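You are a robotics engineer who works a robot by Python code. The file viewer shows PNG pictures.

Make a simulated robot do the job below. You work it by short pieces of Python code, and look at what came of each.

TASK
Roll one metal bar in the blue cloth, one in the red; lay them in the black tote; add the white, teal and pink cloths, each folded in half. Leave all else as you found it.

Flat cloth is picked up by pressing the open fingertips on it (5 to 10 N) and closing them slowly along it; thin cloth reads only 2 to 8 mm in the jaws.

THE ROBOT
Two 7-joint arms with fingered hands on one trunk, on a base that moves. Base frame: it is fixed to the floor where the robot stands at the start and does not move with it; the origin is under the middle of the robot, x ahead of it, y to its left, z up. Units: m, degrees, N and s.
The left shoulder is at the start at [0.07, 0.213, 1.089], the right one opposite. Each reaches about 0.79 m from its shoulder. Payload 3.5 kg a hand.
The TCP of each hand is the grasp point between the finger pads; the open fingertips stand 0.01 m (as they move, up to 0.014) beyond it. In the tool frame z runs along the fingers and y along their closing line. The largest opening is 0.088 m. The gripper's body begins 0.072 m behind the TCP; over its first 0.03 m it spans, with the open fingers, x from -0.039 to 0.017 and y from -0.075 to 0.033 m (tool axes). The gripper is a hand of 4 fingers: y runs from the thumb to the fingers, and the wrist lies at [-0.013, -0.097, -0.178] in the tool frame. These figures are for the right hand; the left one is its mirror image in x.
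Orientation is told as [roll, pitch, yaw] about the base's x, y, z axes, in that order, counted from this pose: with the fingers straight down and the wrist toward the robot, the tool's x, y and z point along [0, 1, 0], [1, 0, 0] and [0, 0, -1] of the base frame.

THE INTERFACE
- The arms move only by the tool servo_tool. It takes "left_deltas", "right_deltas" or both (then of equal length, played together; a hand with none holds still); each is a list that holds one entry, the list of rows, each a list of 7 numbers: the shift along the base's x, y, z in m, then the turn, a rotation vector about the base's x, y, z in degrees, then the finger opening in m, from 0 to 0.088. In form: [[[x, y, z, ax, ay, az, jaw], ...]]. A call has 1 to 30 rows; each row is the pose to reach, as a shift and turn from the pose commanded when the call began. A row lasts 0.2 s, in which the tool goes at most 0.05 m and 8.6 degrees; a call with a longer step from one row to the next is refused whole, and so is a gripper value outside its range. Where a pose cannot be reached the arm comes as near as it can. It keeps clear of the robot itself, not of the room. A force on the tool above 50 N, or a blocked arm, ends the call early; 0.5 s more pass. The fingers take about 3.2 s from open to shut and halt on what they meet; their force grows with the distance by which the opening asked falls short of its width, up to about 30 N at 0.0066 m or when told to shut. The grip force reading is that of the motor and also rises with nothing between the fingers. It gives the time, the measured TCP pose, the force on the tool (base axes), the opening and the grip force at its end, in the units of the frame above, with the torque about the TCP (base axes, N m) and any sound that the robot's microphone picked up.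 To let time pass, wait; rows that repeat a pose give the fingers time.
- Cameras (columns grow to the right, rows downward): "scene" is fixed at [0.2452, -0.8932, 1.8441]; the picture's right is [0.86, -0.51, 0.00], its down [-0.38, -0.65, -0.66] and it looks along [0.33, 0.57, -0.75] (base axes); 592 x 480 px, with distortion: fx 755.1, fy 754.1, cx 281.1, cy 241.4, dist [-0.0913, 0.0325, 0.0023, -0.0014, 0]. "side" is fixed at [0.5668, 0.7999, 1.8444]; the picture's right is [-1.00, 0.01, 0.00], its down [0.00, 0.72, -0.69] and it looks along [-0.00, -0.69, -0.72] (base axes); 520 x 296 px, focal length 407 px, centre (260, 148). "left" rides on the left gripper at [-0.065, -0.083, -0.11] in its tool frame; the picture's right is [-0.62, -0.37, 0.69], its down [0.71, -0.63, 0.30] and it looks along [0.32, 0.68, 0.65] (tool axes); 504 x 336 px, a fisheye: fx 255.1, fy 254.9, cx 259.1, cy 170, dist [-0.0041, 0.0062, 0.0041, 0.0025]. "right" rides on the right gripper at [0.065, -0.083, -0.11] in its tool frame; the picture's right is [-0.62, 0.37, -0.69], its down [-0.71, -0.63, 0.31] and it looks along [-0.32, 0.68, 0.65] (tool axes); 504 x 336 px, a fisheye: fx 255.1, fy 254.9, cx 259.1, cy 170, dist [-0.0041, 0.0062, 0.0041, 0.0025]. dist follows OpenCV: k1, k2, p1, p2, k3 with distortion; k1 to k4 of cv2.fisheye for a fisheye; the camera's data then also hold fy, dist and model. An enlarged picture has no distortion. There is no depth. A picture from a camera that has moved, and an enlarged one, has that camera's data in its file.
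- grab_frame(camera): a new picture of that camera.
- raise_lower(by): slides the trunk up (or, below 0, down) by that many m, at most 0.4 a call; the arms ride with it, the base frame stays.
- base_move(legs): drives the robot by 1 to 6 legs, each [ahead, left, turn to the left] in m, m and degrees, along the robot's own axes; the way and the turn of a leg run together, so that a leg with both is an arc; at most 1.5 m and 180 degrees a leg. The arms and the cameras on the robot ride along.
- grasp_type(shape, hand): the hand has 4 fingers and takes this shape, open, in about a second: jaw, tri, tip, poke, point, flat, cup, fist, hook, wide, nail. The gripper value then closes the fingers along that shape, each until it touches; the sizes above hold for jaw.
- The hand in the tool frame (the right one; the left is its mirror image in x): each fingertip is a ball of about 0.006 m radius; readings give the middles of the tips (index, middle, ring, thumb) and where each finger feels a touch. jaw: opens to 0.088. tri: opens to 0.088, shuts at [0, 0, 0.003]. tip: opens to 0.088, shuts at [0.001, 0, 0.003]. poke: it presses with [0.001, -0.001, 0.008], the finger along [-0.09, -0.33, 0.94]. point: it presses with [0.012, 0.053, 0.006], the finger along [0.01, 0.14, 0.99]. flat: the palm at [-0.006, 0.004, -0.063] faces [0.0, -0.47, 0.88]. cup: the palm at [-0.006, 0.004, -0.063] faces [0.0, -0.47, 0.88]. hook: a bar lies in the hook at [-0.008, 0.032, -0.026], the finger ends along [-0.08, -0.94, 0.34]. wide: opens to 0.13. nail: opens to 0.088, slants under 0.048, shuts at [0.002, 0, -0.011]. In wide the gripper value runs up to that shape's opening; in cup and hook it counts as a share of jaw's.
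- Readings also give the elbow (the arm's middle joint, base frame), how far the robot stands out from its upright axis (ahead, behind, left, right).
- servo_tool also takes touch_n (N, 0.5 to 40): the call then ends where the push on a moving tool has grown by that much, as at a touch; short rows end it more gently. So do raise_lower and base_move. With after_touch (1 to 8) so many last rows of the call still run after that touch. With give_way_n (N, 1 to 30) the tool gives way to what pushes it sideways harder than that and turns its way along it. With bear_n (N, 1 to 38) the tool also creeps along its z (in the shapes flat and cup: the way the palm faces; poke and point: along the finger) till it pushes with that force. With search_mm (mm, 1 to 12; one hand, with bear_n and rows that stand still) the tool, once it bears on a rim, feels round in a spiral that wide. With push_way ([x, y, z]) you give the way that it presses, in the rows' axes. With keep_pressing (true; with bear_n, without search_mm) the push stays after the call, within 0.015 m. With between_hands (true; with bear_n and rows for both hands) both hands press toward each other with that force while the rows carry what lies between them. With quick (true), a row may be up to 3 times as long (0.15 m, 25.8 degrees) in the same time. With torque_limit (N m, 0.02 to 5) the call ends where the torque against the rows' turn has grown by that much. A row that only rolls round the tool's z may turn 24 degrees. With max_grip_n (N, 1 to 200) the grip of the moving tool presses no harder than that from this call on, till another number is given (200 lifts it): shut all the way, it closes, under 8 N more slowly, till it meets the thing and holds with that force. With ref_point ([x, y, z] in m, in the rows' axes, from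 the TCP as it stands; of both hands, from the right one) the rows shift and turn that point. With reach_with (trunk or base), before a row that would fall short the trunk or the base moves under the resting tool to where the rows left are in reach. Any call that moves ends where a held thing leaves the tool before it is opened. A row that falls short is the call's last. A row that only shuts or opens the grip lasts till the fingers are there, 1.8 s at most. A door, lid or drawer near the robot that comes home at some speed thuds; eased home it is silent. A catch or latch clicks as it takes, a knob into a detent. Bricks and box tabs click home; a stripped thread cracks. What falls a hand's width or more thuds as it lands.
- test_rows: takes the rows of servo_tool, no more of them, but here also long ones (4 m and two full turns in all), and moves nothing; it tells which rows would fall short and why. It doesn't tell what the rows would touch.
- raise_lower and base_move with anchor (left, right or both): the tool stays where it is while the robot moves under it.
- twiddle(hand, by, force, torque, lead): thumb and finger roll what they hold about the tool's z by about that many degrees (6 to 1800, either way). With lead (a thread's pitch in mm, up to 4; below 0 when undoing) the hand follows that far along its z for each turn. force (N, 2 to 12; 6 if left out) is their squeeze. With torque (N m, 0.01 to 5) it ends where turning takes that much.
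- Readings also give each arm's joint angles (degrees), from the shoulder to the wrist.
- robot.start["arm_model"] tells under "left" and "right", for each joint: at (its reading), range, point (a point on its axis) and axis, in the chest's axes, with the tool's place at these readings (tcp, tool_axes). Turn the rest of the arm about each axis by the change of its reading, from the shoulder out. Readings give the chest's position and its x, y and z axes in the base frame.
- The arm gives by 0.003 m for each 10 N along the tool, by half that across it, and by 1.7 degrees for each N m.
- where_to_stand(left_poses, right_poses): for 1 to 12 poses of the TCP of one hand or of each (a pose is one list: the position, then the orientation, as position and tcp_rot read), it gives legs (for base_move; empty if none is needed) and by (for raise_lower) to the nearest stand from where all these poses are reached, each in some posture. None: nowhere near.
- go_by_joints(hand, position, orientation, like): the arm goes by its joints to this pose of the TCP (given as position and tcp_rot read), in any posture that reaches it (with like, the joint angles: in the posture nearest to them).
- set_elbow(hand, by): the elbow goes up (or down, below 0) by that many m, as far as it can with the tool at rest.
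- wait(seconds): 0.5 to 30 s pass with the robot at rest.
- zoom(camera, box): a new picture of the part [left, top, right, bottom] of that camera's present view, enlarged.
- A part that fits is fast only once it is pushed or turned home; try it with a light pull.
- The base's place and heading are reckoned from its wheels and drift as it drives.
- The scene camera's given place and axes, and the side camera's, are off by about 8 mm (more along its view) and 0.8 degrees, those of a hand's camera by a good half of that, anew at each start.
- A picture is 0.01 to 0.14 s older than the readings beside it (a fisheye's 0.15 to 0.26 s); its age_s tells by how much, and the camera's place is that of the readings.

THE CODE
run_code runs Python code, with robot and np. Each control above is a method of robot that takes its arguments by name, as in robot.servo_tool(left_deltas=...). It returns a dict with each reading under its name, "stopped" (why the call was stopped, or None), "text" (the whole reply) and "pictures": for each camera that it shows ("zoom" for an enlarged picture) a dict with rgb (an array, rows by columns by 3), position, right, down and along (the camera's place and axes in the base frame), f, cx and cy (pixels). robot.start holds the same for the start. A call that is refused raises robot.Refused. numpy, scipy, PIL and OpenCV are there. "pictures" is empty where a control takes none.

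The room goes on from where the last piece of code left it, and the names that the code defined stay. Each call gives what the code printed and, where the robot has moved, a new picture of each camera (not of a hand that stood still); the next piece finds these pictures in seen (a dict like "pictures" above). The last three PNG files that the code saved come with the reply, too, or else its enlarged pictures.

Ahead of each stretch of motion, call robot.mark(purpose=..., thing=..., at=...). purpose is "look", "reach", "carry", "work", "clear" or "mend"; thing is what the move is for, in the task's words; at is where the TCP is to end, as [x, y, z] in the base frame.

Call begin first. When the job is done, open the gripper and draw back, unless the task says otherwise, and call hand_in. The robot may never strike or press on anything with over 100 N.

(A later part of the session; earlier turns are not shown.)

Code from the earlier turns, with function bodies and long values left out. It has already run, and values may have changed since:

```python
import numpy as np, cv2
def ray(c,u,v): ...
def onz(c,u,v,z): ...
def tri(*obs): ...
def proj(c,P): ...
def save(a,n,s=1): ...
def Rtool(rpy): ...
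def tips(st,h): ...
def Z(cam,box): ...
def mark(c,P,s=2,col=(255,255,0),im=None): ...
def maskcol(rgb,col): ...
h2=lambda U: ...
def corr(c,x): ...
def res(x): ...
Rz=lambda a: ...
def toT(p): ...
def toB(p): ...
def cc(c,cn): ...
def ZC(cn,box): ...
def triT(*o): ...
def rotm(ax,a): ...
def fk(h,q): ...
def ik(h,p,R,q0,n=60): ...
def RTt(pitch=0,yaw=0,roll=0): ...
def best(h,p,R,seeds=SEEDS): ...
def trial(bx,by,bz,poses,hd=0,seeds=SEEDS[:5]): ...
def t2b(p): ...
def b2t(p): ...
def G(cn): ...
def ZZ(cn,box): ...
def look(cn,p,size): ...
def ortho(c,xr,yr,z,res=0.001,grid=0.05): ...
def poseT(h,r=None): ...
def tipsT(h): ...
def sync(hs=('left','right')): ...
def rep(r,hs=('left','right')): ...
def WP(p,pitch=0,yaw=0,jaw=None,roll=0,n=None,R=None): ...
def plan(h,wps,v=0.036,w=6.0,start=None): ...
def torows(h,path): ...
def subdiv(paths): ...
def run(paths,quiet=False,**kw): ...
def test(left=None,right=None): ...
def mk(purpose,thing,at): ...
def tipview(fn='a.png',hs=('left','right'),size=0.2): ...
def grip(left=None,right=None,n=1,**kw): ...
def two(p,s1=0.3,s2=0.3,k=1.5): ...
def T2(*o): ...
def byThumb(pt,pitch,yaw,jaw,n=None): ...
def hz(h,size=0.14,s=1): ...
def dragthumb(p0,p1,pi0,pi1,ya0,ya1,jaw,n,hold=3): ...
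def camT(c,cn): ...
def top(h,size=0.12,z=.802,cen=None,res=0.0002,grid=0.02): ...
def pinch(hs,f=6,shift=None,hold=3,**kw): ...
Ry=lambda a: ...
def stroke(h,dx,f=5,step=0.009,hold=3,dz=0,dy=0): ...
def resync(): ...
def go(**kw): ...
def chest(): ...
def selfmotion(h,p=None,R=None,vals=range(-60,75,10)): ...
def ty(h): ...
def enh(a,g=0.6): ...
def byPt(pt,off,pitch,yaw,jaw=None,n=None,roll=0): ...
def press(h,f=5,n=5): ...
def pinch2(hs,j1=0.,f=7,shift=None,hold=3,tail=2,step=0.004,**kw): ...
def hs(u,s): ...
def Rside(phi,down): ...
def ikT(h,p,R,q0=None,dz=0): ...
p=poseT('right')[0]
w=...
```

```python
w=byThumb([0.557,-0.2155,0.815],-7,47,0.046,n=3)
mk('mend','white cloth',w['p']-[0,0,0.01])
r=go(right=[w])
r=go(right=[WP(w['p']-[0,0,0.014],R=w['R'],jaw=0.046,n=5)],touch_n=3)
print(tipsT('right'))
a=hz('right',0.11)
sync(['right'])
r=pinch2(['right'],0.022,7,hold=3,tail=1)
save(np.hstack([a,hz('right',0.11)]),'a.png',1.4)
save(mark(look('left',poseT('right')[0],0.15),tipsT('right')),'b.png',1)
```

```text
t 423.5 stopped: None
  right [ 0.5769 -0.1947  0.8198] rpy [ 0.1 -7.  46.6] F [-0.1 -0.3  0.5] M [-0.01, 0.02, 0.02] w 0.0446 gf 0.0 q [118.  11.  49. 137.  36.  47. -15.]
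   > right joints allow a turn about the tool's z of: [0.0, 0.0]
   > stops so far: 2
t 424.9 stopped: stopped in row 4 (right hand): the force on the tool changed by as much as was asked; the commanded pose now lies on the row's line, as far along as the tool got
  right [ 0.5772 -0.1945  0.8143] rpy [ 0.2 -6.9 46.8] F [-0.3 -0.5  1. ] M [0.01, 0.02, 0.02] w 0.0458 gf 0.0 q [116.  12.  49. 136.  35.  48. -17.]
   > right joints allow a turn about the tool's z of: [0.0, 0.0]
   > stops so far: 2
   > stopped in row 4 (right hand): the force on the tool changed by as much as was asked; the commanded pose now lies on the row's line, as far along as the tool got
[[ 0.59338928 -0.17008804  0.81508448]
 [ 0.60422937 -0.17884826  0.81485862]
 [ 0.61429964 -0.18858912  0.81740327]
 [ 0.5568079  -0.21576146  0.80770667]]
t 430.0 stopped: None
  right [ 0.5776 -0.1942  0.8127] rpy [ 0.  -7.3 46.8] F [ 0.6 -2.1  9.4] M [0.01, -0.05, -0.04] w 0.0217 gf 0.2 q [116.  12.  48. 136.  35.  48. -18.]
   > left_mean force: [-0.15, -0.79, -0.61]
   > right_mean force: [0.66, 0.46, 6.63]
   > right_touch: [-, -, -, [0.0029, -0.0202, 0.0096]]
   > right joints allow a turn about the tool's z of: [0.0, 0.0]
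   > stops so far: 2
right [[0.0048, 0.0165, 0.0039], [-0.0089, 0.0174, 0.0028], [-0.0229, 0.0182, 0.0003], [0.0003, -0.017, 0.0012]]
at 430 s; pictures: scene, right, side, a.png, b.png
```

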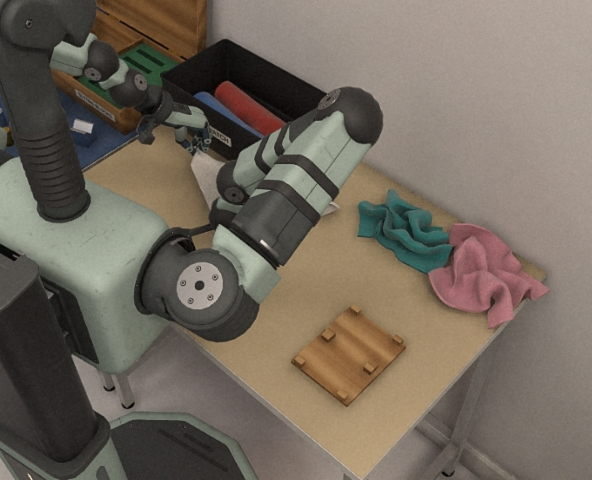

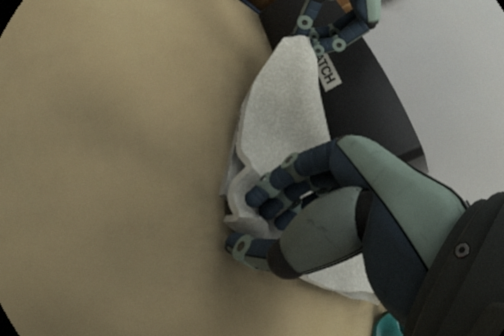

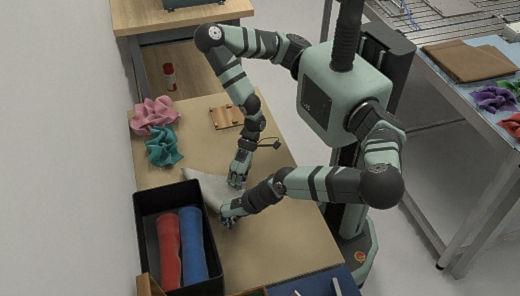

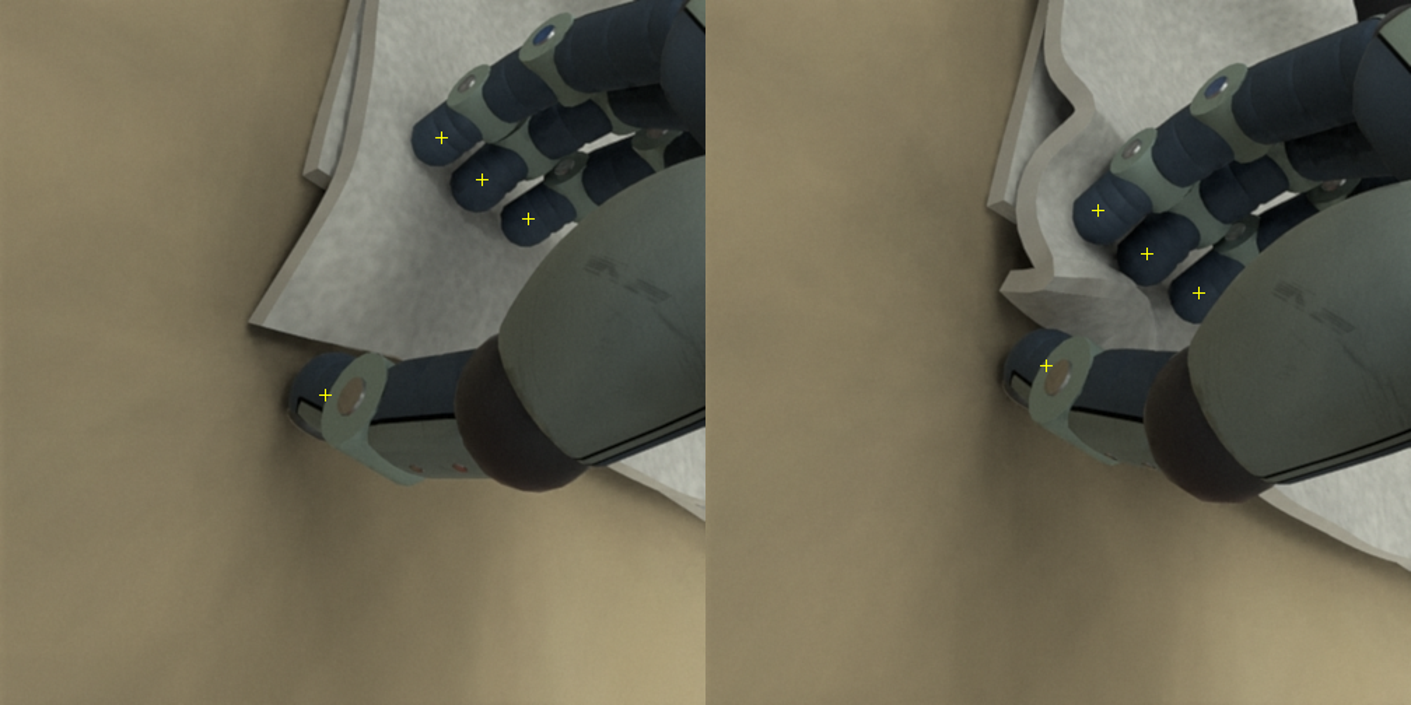

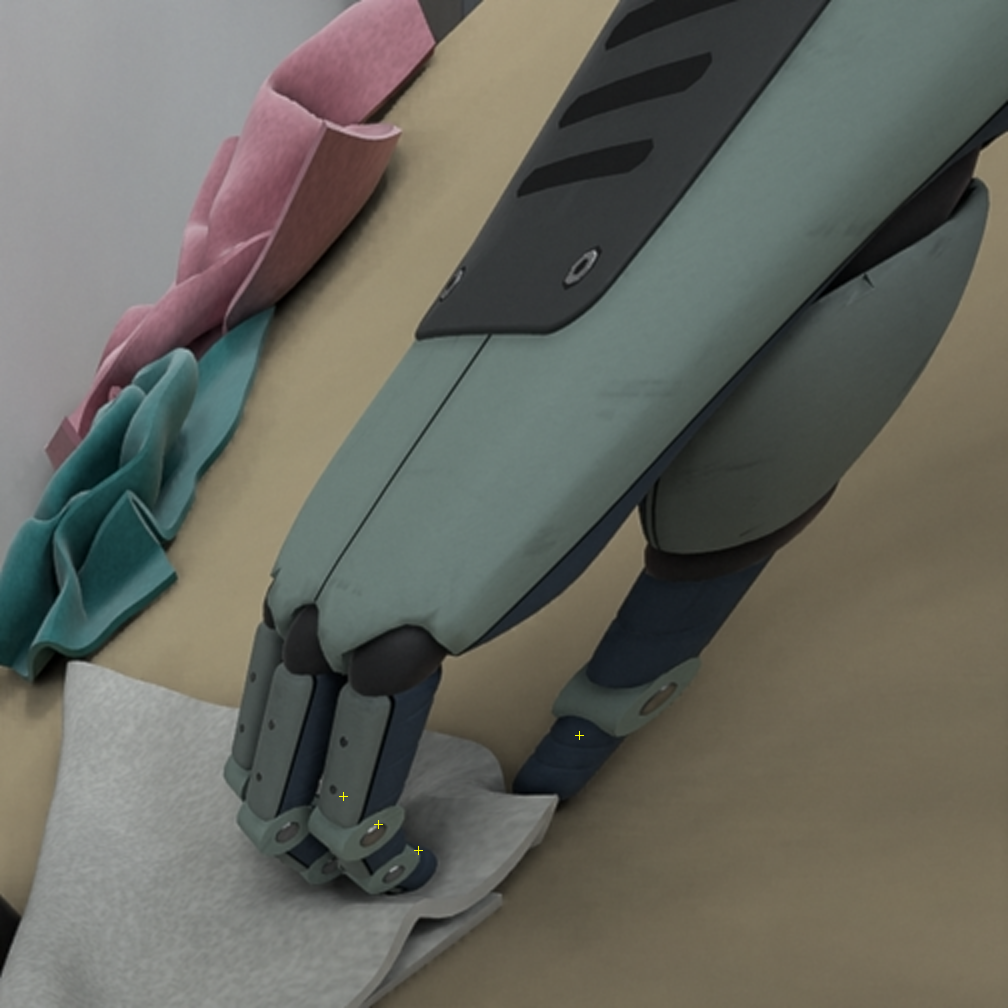

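```python
r=pinch2(['right'],0.0,7,hold=0,tail=3)
p=poseT('right')[0]
mk('work','white cloth',p+[0.01,0,0.05])
r=go(right=[WP(p+[0.002,0.002,0.02],-6,46,0,n=2),WP(p+[0.012,0.004,0.05],-5,44,0,n=2)])
print(r['right_fingertips'])
save(hz('right',0.16),'a.png',2)
save(mark(look('left',poseT('right')[0]+[0,0.03,0],0.2),tipsT('right')),'b.png',1)
```

```text
t 432.3 stopped: None
  right [ 0.5781 -0.1933  0.8128] rpy [ 0.1 -7.4 46.8] F [1.6 0.7 7.4] M [0.1, 0.01, 0.02] w 0.0055 gf 30.0 q [116.  12.  48. 136.  35.  48. -18.]
   > left_mean force: [-0.14, -0.6, -0.56]
   > right_mean force: [1.65, 1.76, 6.89]
   > right joints allow a turn about the tool's z of: [0.0, 0.0]
   > stops so far: 2
right [[0.0047, 0.0088, 0.0035], [-0.0088, 0.0079, 0.0016], [-0.0232, 0.0032, -0.0007], [0.0002, -0.0033, -0.0009]]
t 433.6 stopped: None
  right [ 0.5888 -0.1899  0.8601] rpy [ 0.  -4.4 44.1] F [-0.3 -0.  -0.2] M [0.03, -0.02, -0.01] w 0.0029 gf 29.8 q [126.  12.  53. 136.  41.  34.  -8.]
   > right joints allow a turn about the tool's z of: [50.0, -160.0]
   > stops so far: 2
[[0.0043, 0.0084, 0.0044], [-0.011, 0.0067, 0.0029], [-0.023, 0.0014, 0.0002], [0.0002, -0.0033, -0.0009]]
at 434 s; pictures: scene, right, side, a.png, b.png
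```

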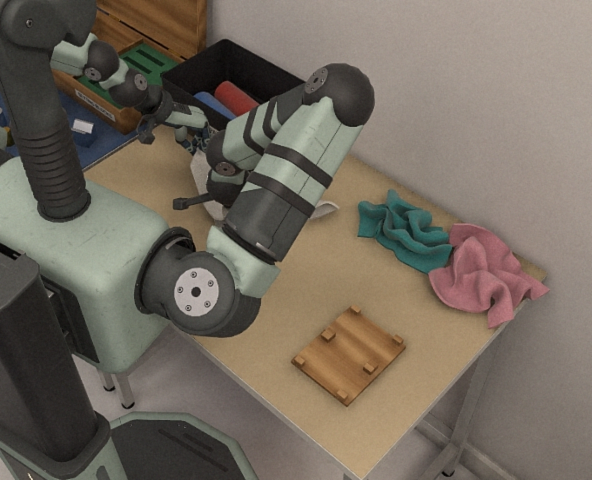

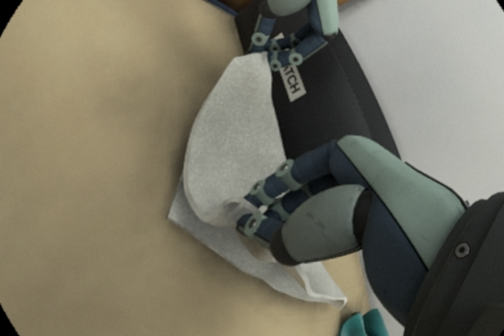

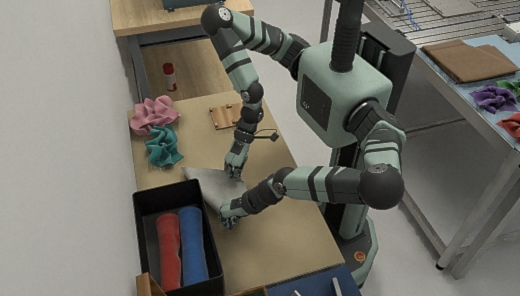

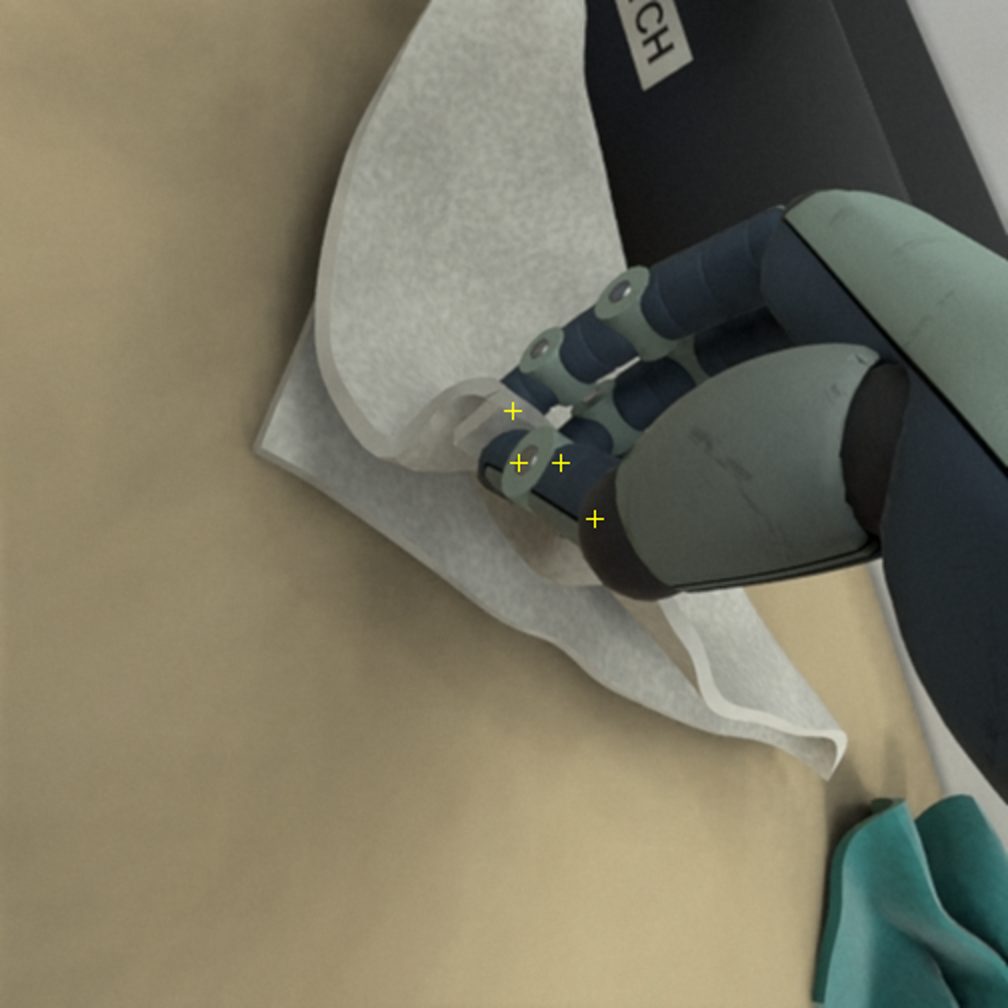

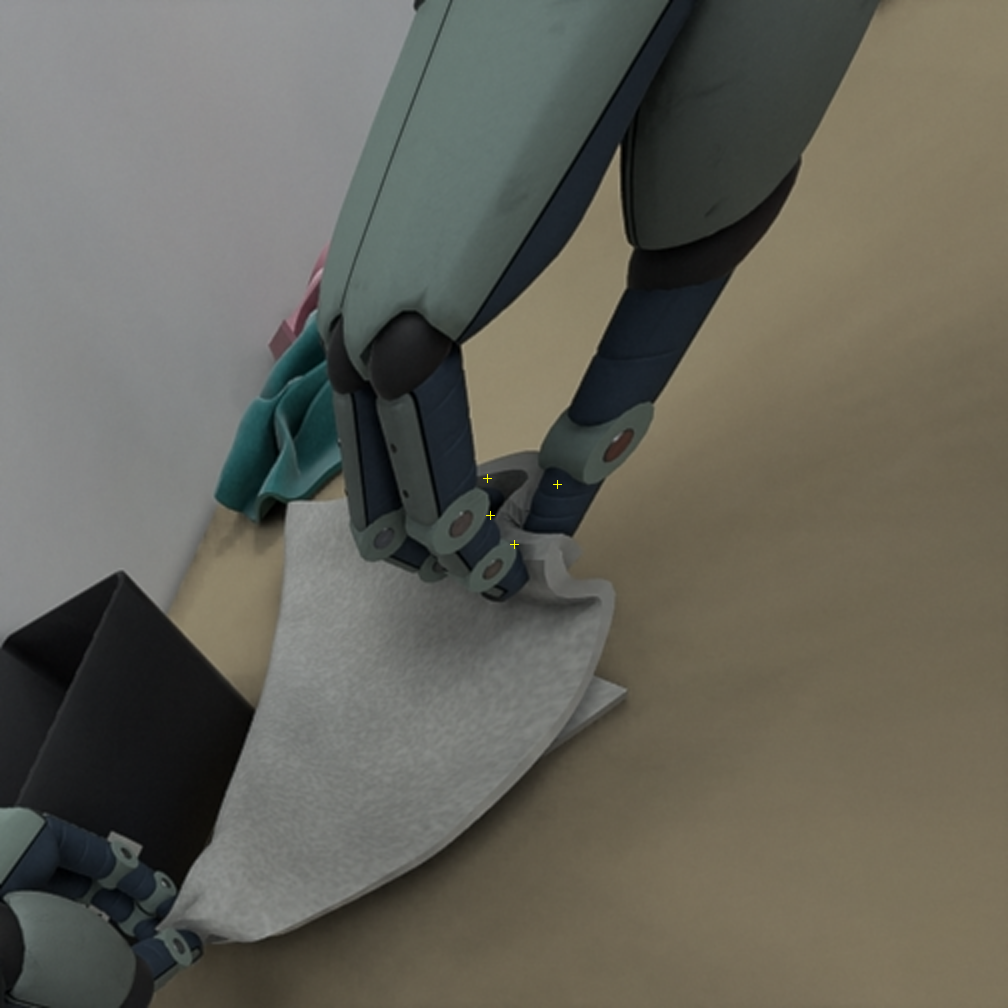

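```python
L=[WP([0.635,0.0,0.95],-5,-22,0),WP([0.65,0.085,1.15],-12,-15,0)]
Rr=[WP([0.61,-0.175,0.95],-6,42,0),WP([0.65,-0.098,1.15],-12,38,0)]
for a,b,n in zip(L,Rr,(4,8)): a['n']=b['n']=n
test(L,Rr)
mk('work','white cloth',[0.65,-0.098,1.15])
r=go(left=L,right=Rr)
P=np.array([0.65,0,1.04])
c2=look('side',P,0.55);c4=look('scene',P,0.5);c3=G('left');c1=G('right')
save(c2['rgb'],'a.png',2);save(c4['rgb'],'b.png',1.7)
```

```text
test 12 rows: every row is in reach
left fingertips at the last pose, as now bent (base frame): [[0.611, 0.261, 1.15], [0.607, 0.275, 1.149], [0.601, 0.289, 1.151], [0.596, 0.264, 1.15]]
right fingertips at the last pose, as now bent (base frame): [[0.651, 0.1, 1.144], [0.664, 0.089, 1.146], [0.67, 0.078, 1.147], [0.648, 0.088, 1.146]]
t 437.5 stopped: None
  left [0.65   0.0861 1.1506] rpy [  0.  -11.4 -15.2] F [-0.3 -0.6 -0.4] M [0.07, -0.03, 0.07] w 0.0051 gf 30.9 q [157.  55.  55. 101.  57. -24. -62.]
  right [ 0.6497 -0.0978  1.1494] rpy [  0.  -11.6  38.2] F [ 0.2 -0.2 -0.3] M [0.02, 0.05, 0.03] w 0.0 gf 30.3 q [154.   8.  69.  99.  49. -14. -12.]
   > left joints allow a turn about the tool's z of: [120.0, -130.0]
   > right joints allow a turn about the tool's z of: [50.0, -140.0]
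   > stops so far: 2
at 439 s; pictures: scene, right, left, side, a.png, b.png
```

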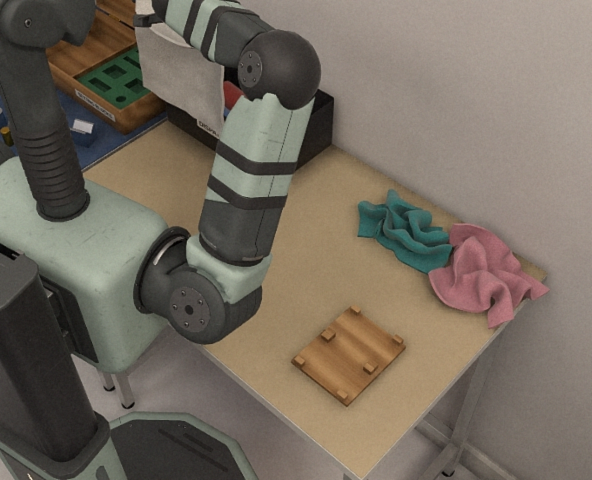

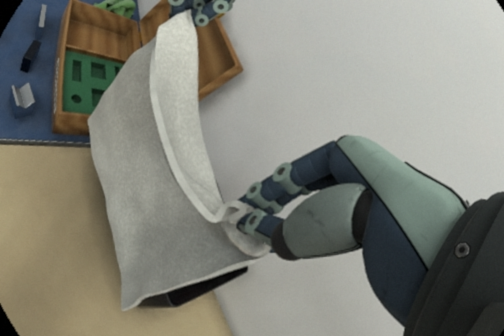

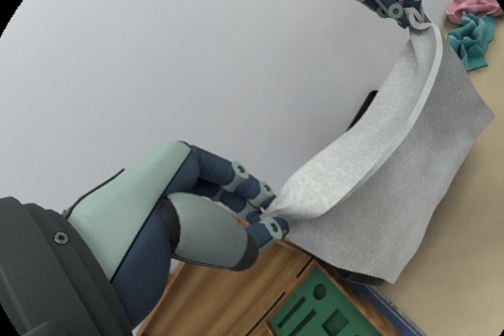

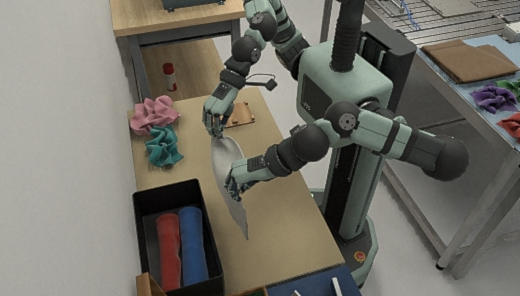

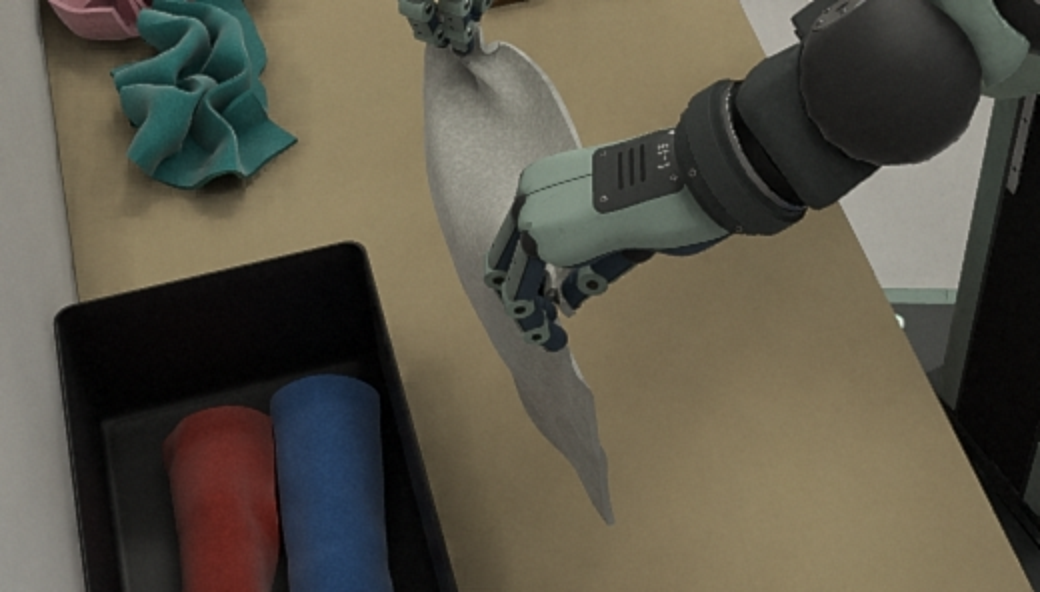

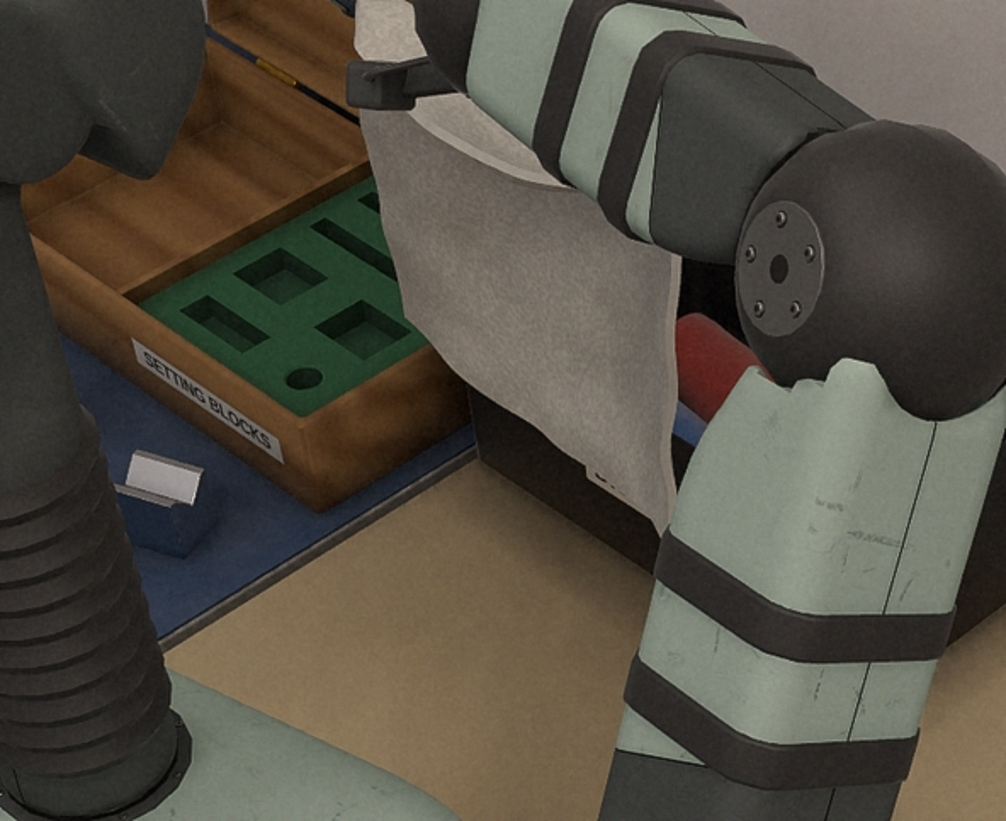

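```python
print(r['right_fingertips'],r['left_fingertips'])
print('C',tri((c2,h2(612),h2(523)),(c4,hs(405,1.7),hs(315,1.7))),tri((c3,394,283),(c1,88,122)))
print('D',tri((c3,494,117),(c1,122,309)),tri((c4,hs(665,1.7),hs(535,1.7)),(c1,122,309),(c3,494,117)))
save(hz('right',0.1),'a.png',1.6);save(hz('left',0.1),'b.png',1.6)
# lid of the wooden box
cs=G('scene');cd=G('side')
save(look('left',[0.9,0.17,1.0],0.45)['rgb'],'c.png',1.5)
```

```text
[[0.0073, 0.0059, 0.0044], [-0.0057, 0.0077, 0.0035], [-0.0233, -0.0014, 0.0011], [0.0001, -0.002, 0.0004]] [[-0.006, 0.0111, 0.003], [0.0082, 0.0085, 0.0031], [0.0233, 0.0026, 0.0004], [-0.0014, -0.0033, -0.0008]]
C (array([0.6384, 0.0959, 0.9676]), [0.0084, 0.0084]) (array([0.6362, 0.0956, 0.9611]), [0.0062, 0.0062])
D (array([ 0.6352, -0.14  ,  0.9445]), [0.0041, 0.0041]) (array([ 0.6274, -0.1322,  0.9624]), [0.0043, 0.0064, 0.0066])
at 439 s; pictures: a.png, b.png, c.png
```

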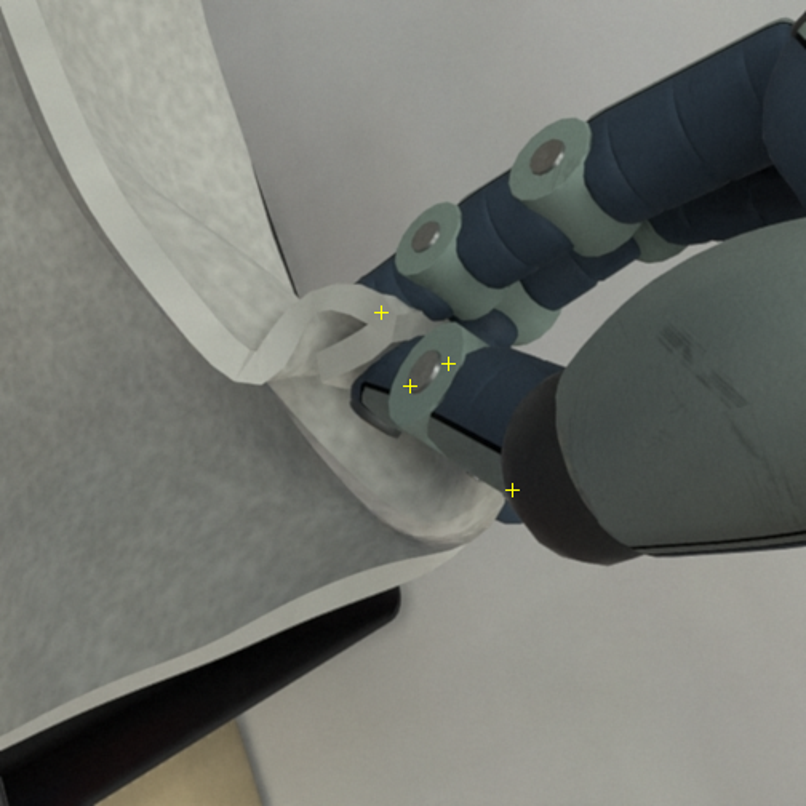

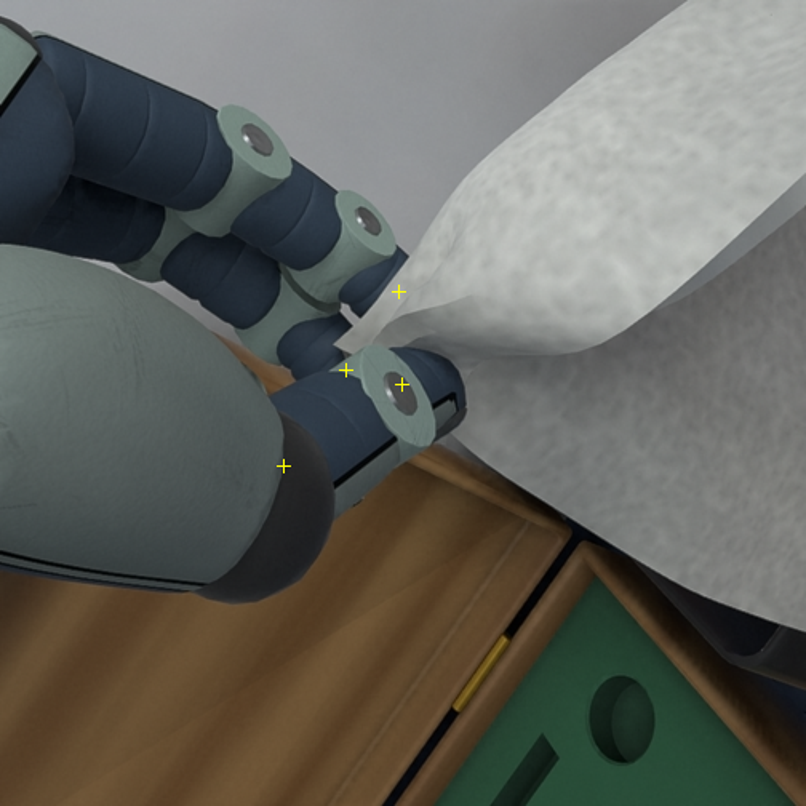

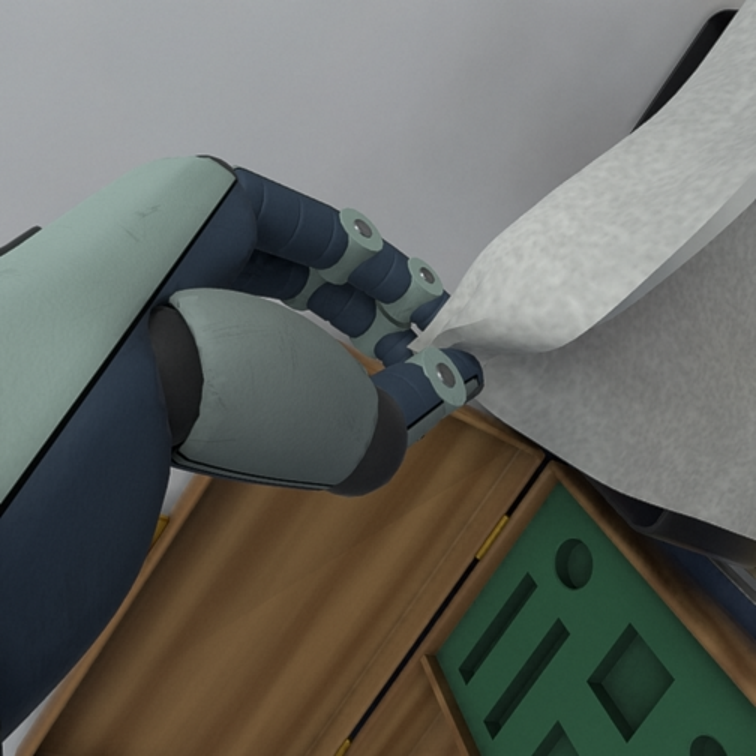

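```python
def both(pts,yl,yr,yawl,yawr,jl=0,jr=0):
    L=[WP([x,yl,z],pi,yawl,jl,n=n) for x,z,pi,n in pts];Rr=[WP([x,yr,z],pi,yawr,jr,n=n) for x,z,pi,n in pts];return L,Rr
L,Rr=both([(0.765,1.135,-10,6),(0.778,1.06,-7,4),(0.79,1.032,-6,2),(0.825,0.998,-5,3),(0.857,0.962,-4,3)],0.097,-0.088,-15,38)
test(L,Rr)
mk('work','white cloth',[0.857,-0.088,0.962])
r=go(left=L,right=Rr)
P=np.array([0.80,0,0.87])
c2=look('side',P,0.5);c3=look('left',P,0.4);c1=look('right',P,0.4)
save(c2['rgb'],'a.png',2);save(c3['rgb'],'b.png',1.7);save(c1['rgb'],'c.png',1.7)
```

```text
test 18 rows: every row is in reach
left fingertips at the last pose, as now bent (base frame): [[0.805, 0.331, 0.96], [0.802, 0.345, 0.96], [0.797, 0.36, 0.963], [0.791, 0.335, 0.962]]
right fingertips at the last pose, as now bent (base frame): [[0.845, 0.168, 0.958], [0.857, 0.162, 0.958], [0.865, 0.145, 0.96], [0.845, 0.158, 0.96]]
t 443.4 stopped: None
  left [0.8573 0.0969 0.9625] rpy [ -0.2  -3.8 -15.2] F [-0.5 -1.  -0.3] M [0.11, -0.06, 0.08] w 0.0051 gf 30.0 q [113.  23.  49.  48.  32. -31. -68.]
  right [ 0.8574 -0.0877  0.9612] rpy [-0.2 -3.5 37.9] F [0.3 0.3 0.3] M [-0.03, 0.04, 0.0] w 0.0 gf 30.2 q [118.  -5.  46.  54.  32. -20. -36.]
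   > left joints allow a turn about the tool's z of: [20.0, -60.0]
   > right joints allow a turn about the tool's z of: [30.0, -40.0]
   > stops so far: 2
at 444 s; pictures: scene, right, left, side, a.png, b.png, c.png
```

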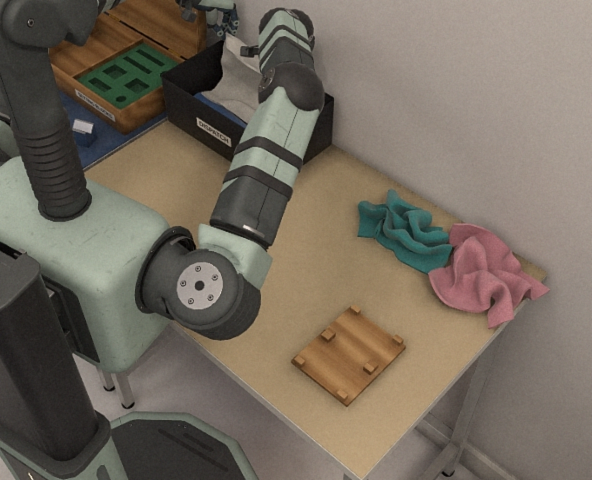

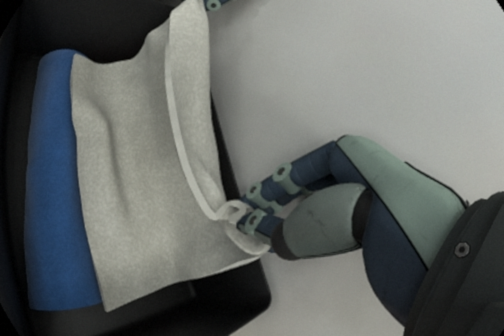

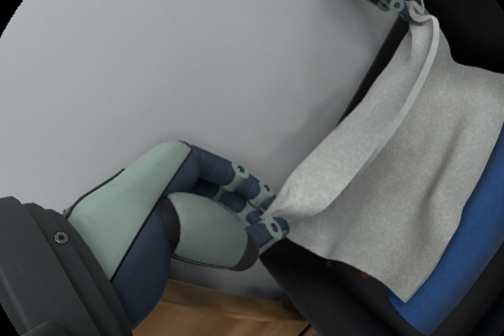

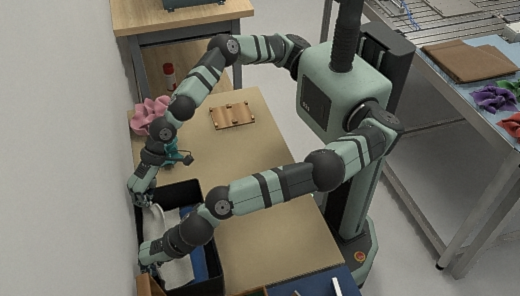

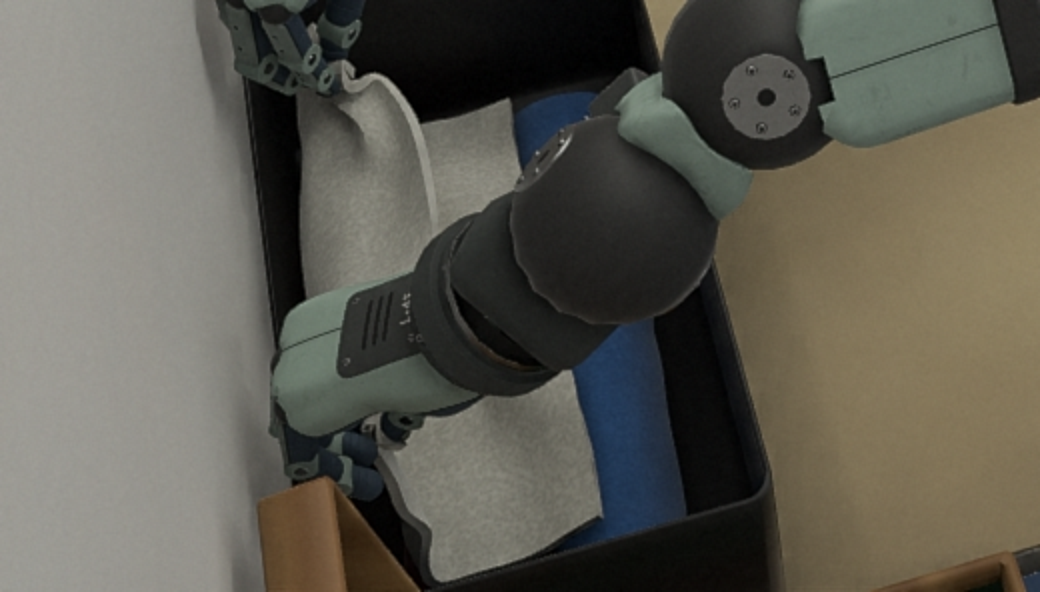

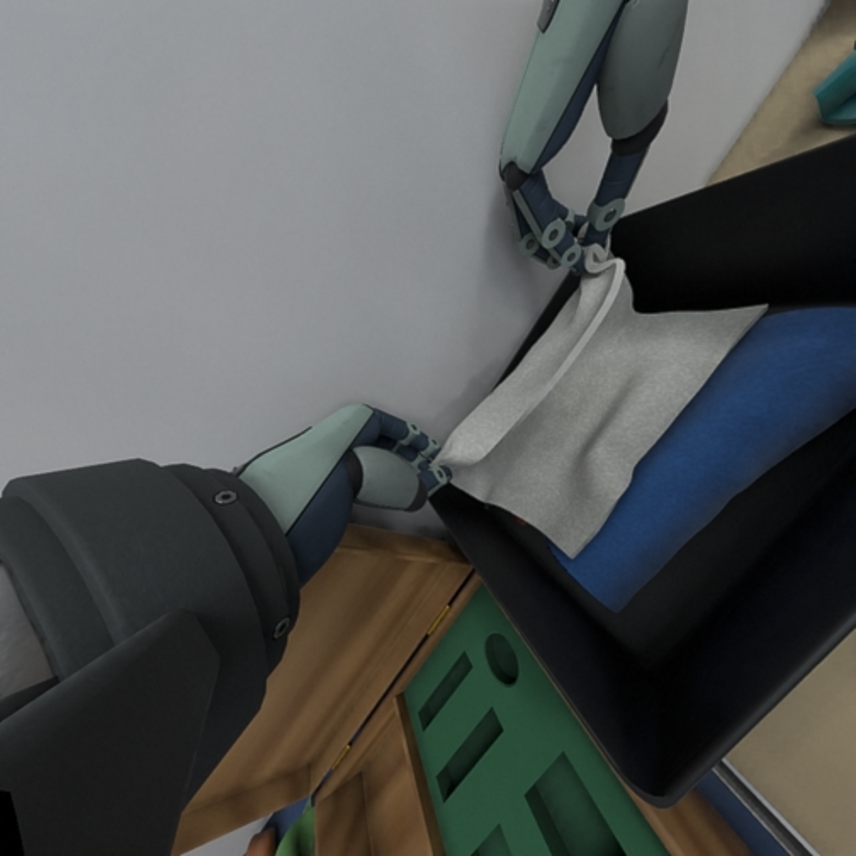

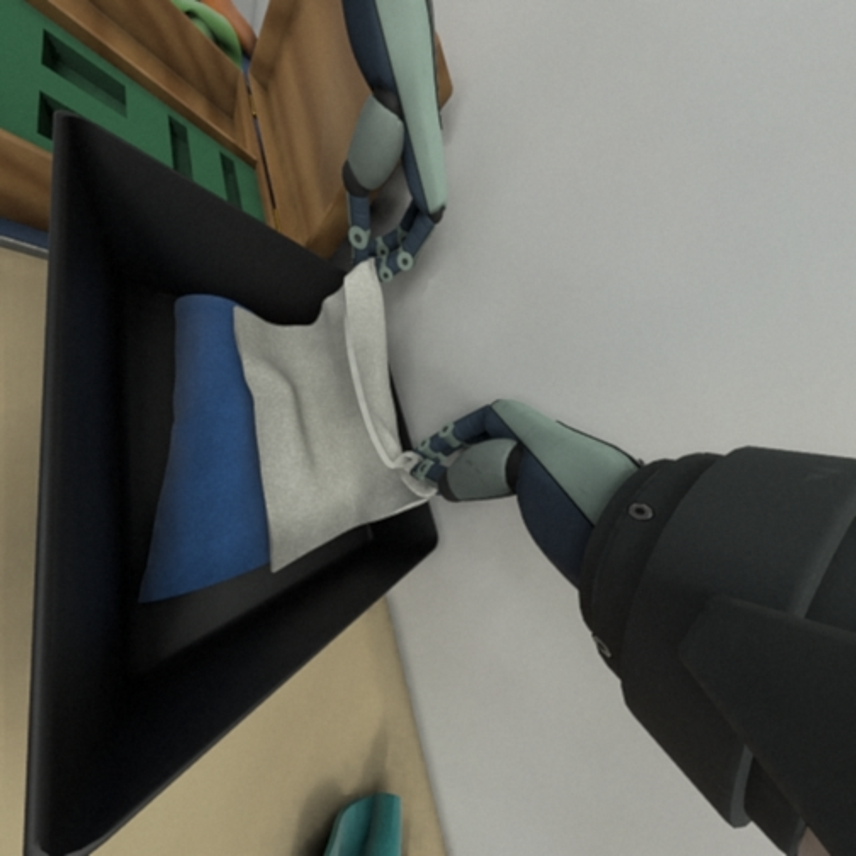

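```python
k=1.7
def o(c,u,v,s): return (c,hs(u,s),hs(v,s))
print('C',tri(o(c2,603,517,2),o(c3,572,557,k),o(c1,235,307,k)),tri(o(c3,572,557,k),o(c1,235,307,k)))
print('D',tri(o(c2,510,98,2),o(c3,767,305,k),o(c1,273,572,k)),tri(o(c3,767,305,k),o(c1,273,572,k)))
for z in(0.845,0.855): print(z,onz(*o(c2,603,517,2),z),onz(*o(c3,572,557,k),z),'|',onz(*o(c2,510,98,2),z),onz(*o(c1,273,572,k),z))
a=ortho(c3,[0.72,0.9],[-0.17,0.16],0.852,res=0.0005,grid=0.02);b=ortho(c1,[0.72,0.9],[-0.17,0.16],0.852,res=0.0005,grid=0.02)
save(np.vstack([a,b]),'a.png',1.4)
```

```text
C (array([0.784 , 0.1063, 0.8572]), [0.0022, 0.0063, 0.0061]) (array([0.7821, 0.1   , 0.8677]), [0.0052, 0.0052])
D (array([ 0.7886, -0.1322,  0.8372]), [0.0042, 0.0049, 0.0027]) (array([ 0.7899, -0.1334,  0.8294]), [0.0027, 0.0027])
0.845 [0.78488358 0.10255216 0.845     ] [0.79112846 0.10526632 0.845     ] | [ 0.7878921  -0.13162157  0.845     ] [ 0.78458472 -0.13045884  0.845     ]
0.855 [0.78470823 0.10760668 0.855     ] [0.78945447 0.10310773 0.855     ] | [ 0.78768655 -0.12421576  0.855     ] [ 0.7829365  -0.12863973  0.855     ]
at 444 s; pictures: a.png
```

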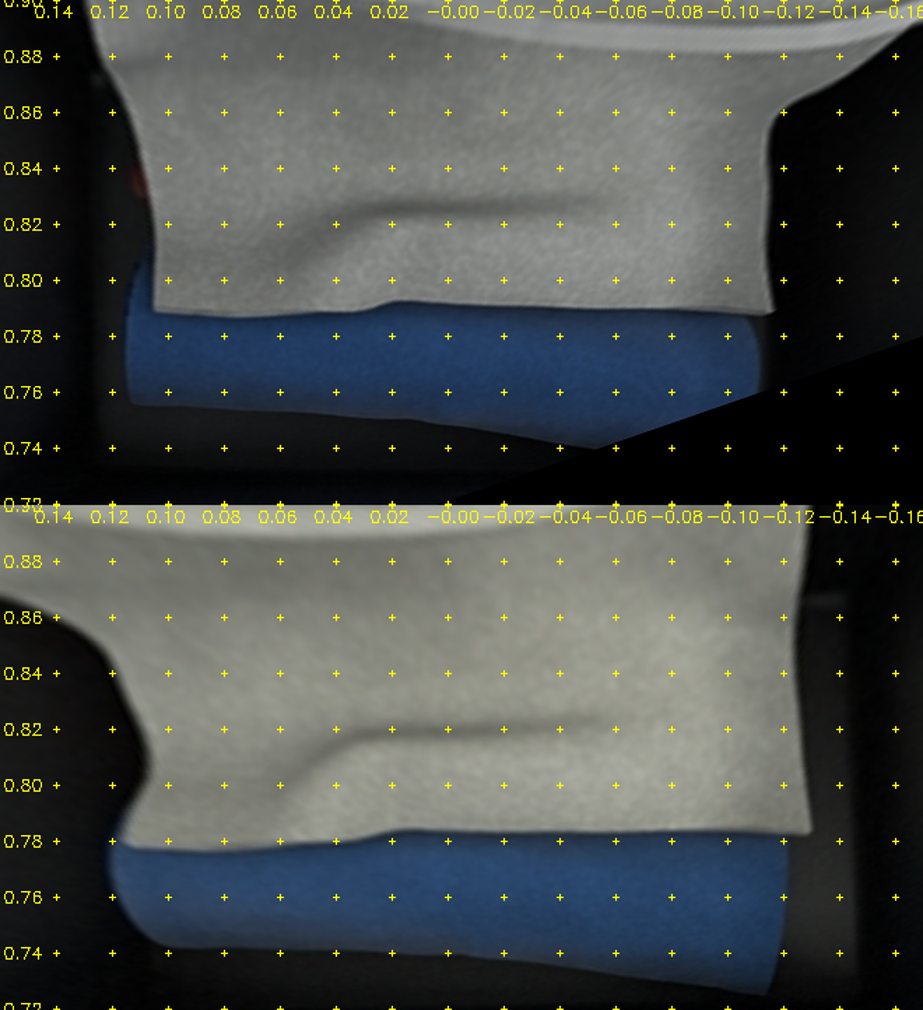

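```python
L,Rr=both([(0.848,0.93,-2,3),(0.833,0.90,0,3),(0.818,0.876,2,3)],0.094,-0.097,-13,38)
test(L,Rr)
mk('work','white cloth',[0.818,-0.097,0.876])
r=go(left=L,right=Rr)
P=np.array([0.82,0,0.86])
c2=look('side',P,0.5);c3=look('left',P,0.3);c1=look('right',P,0.3)
a=ortho(G('left'),[0.72,0.92],[-0.17,0.16],0.858,res=0.0005,grid=0.02);b=ortho(G('right'),[0.72,0.92],[-0.17,0.16],0.858,res=0.0005,grid=0.02)
save(np.vstack([a,b]),'a.png',1.3)
save(hz('left',0.2),'b.png',1.7);save(hz('right',0.2),'c.png',1.7)
```

```text
test 9 rows: every row is in reach
left fingertips at the last pose, as now bent (base frame): [[0.769, 0.317, 0.873], [0.765, 0.331, 0.873], [0.759, 0.346, 0.876], [0.755, 0.32, 0.876]]
right fingertips at the last pose, as now bent (base frame): [[0.81, 0.148, 0.871], [0.822, 0.142, 0.871], [0.83, 0.125, 0.875], [0.81, 0.138, 0.875]]
t 445.9 stopped: None
  left [0.818 0.094 0.876] rpy [ -0.1   2.4 -13.3] F [-0.7 -0.9 -0.3] M [0.08, -0.1, 0.03] w 0.0013 gf 30.1 q [110.  28.  47.  62.  31. -21. -65.]
  right [ 0.8184 -0.0967  0.8749] rpy [-0.1  2.5 37.9] F [0.5 0.9 0.5] M [-0.04, 0.04, 0.0] w 0.0 gf 29.7 q [112.  -4.  47.  64.  34. -12. -34.]
   > left joints allow a turn about the tool's z of: [40.0, -70.0]
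   > right joints allow a turn about the tool's z of: [40.0, -50.0]
   > stops so far: 2
at 446 s; pictures: scene, right, left, side, a.png, b.png, c.png
```

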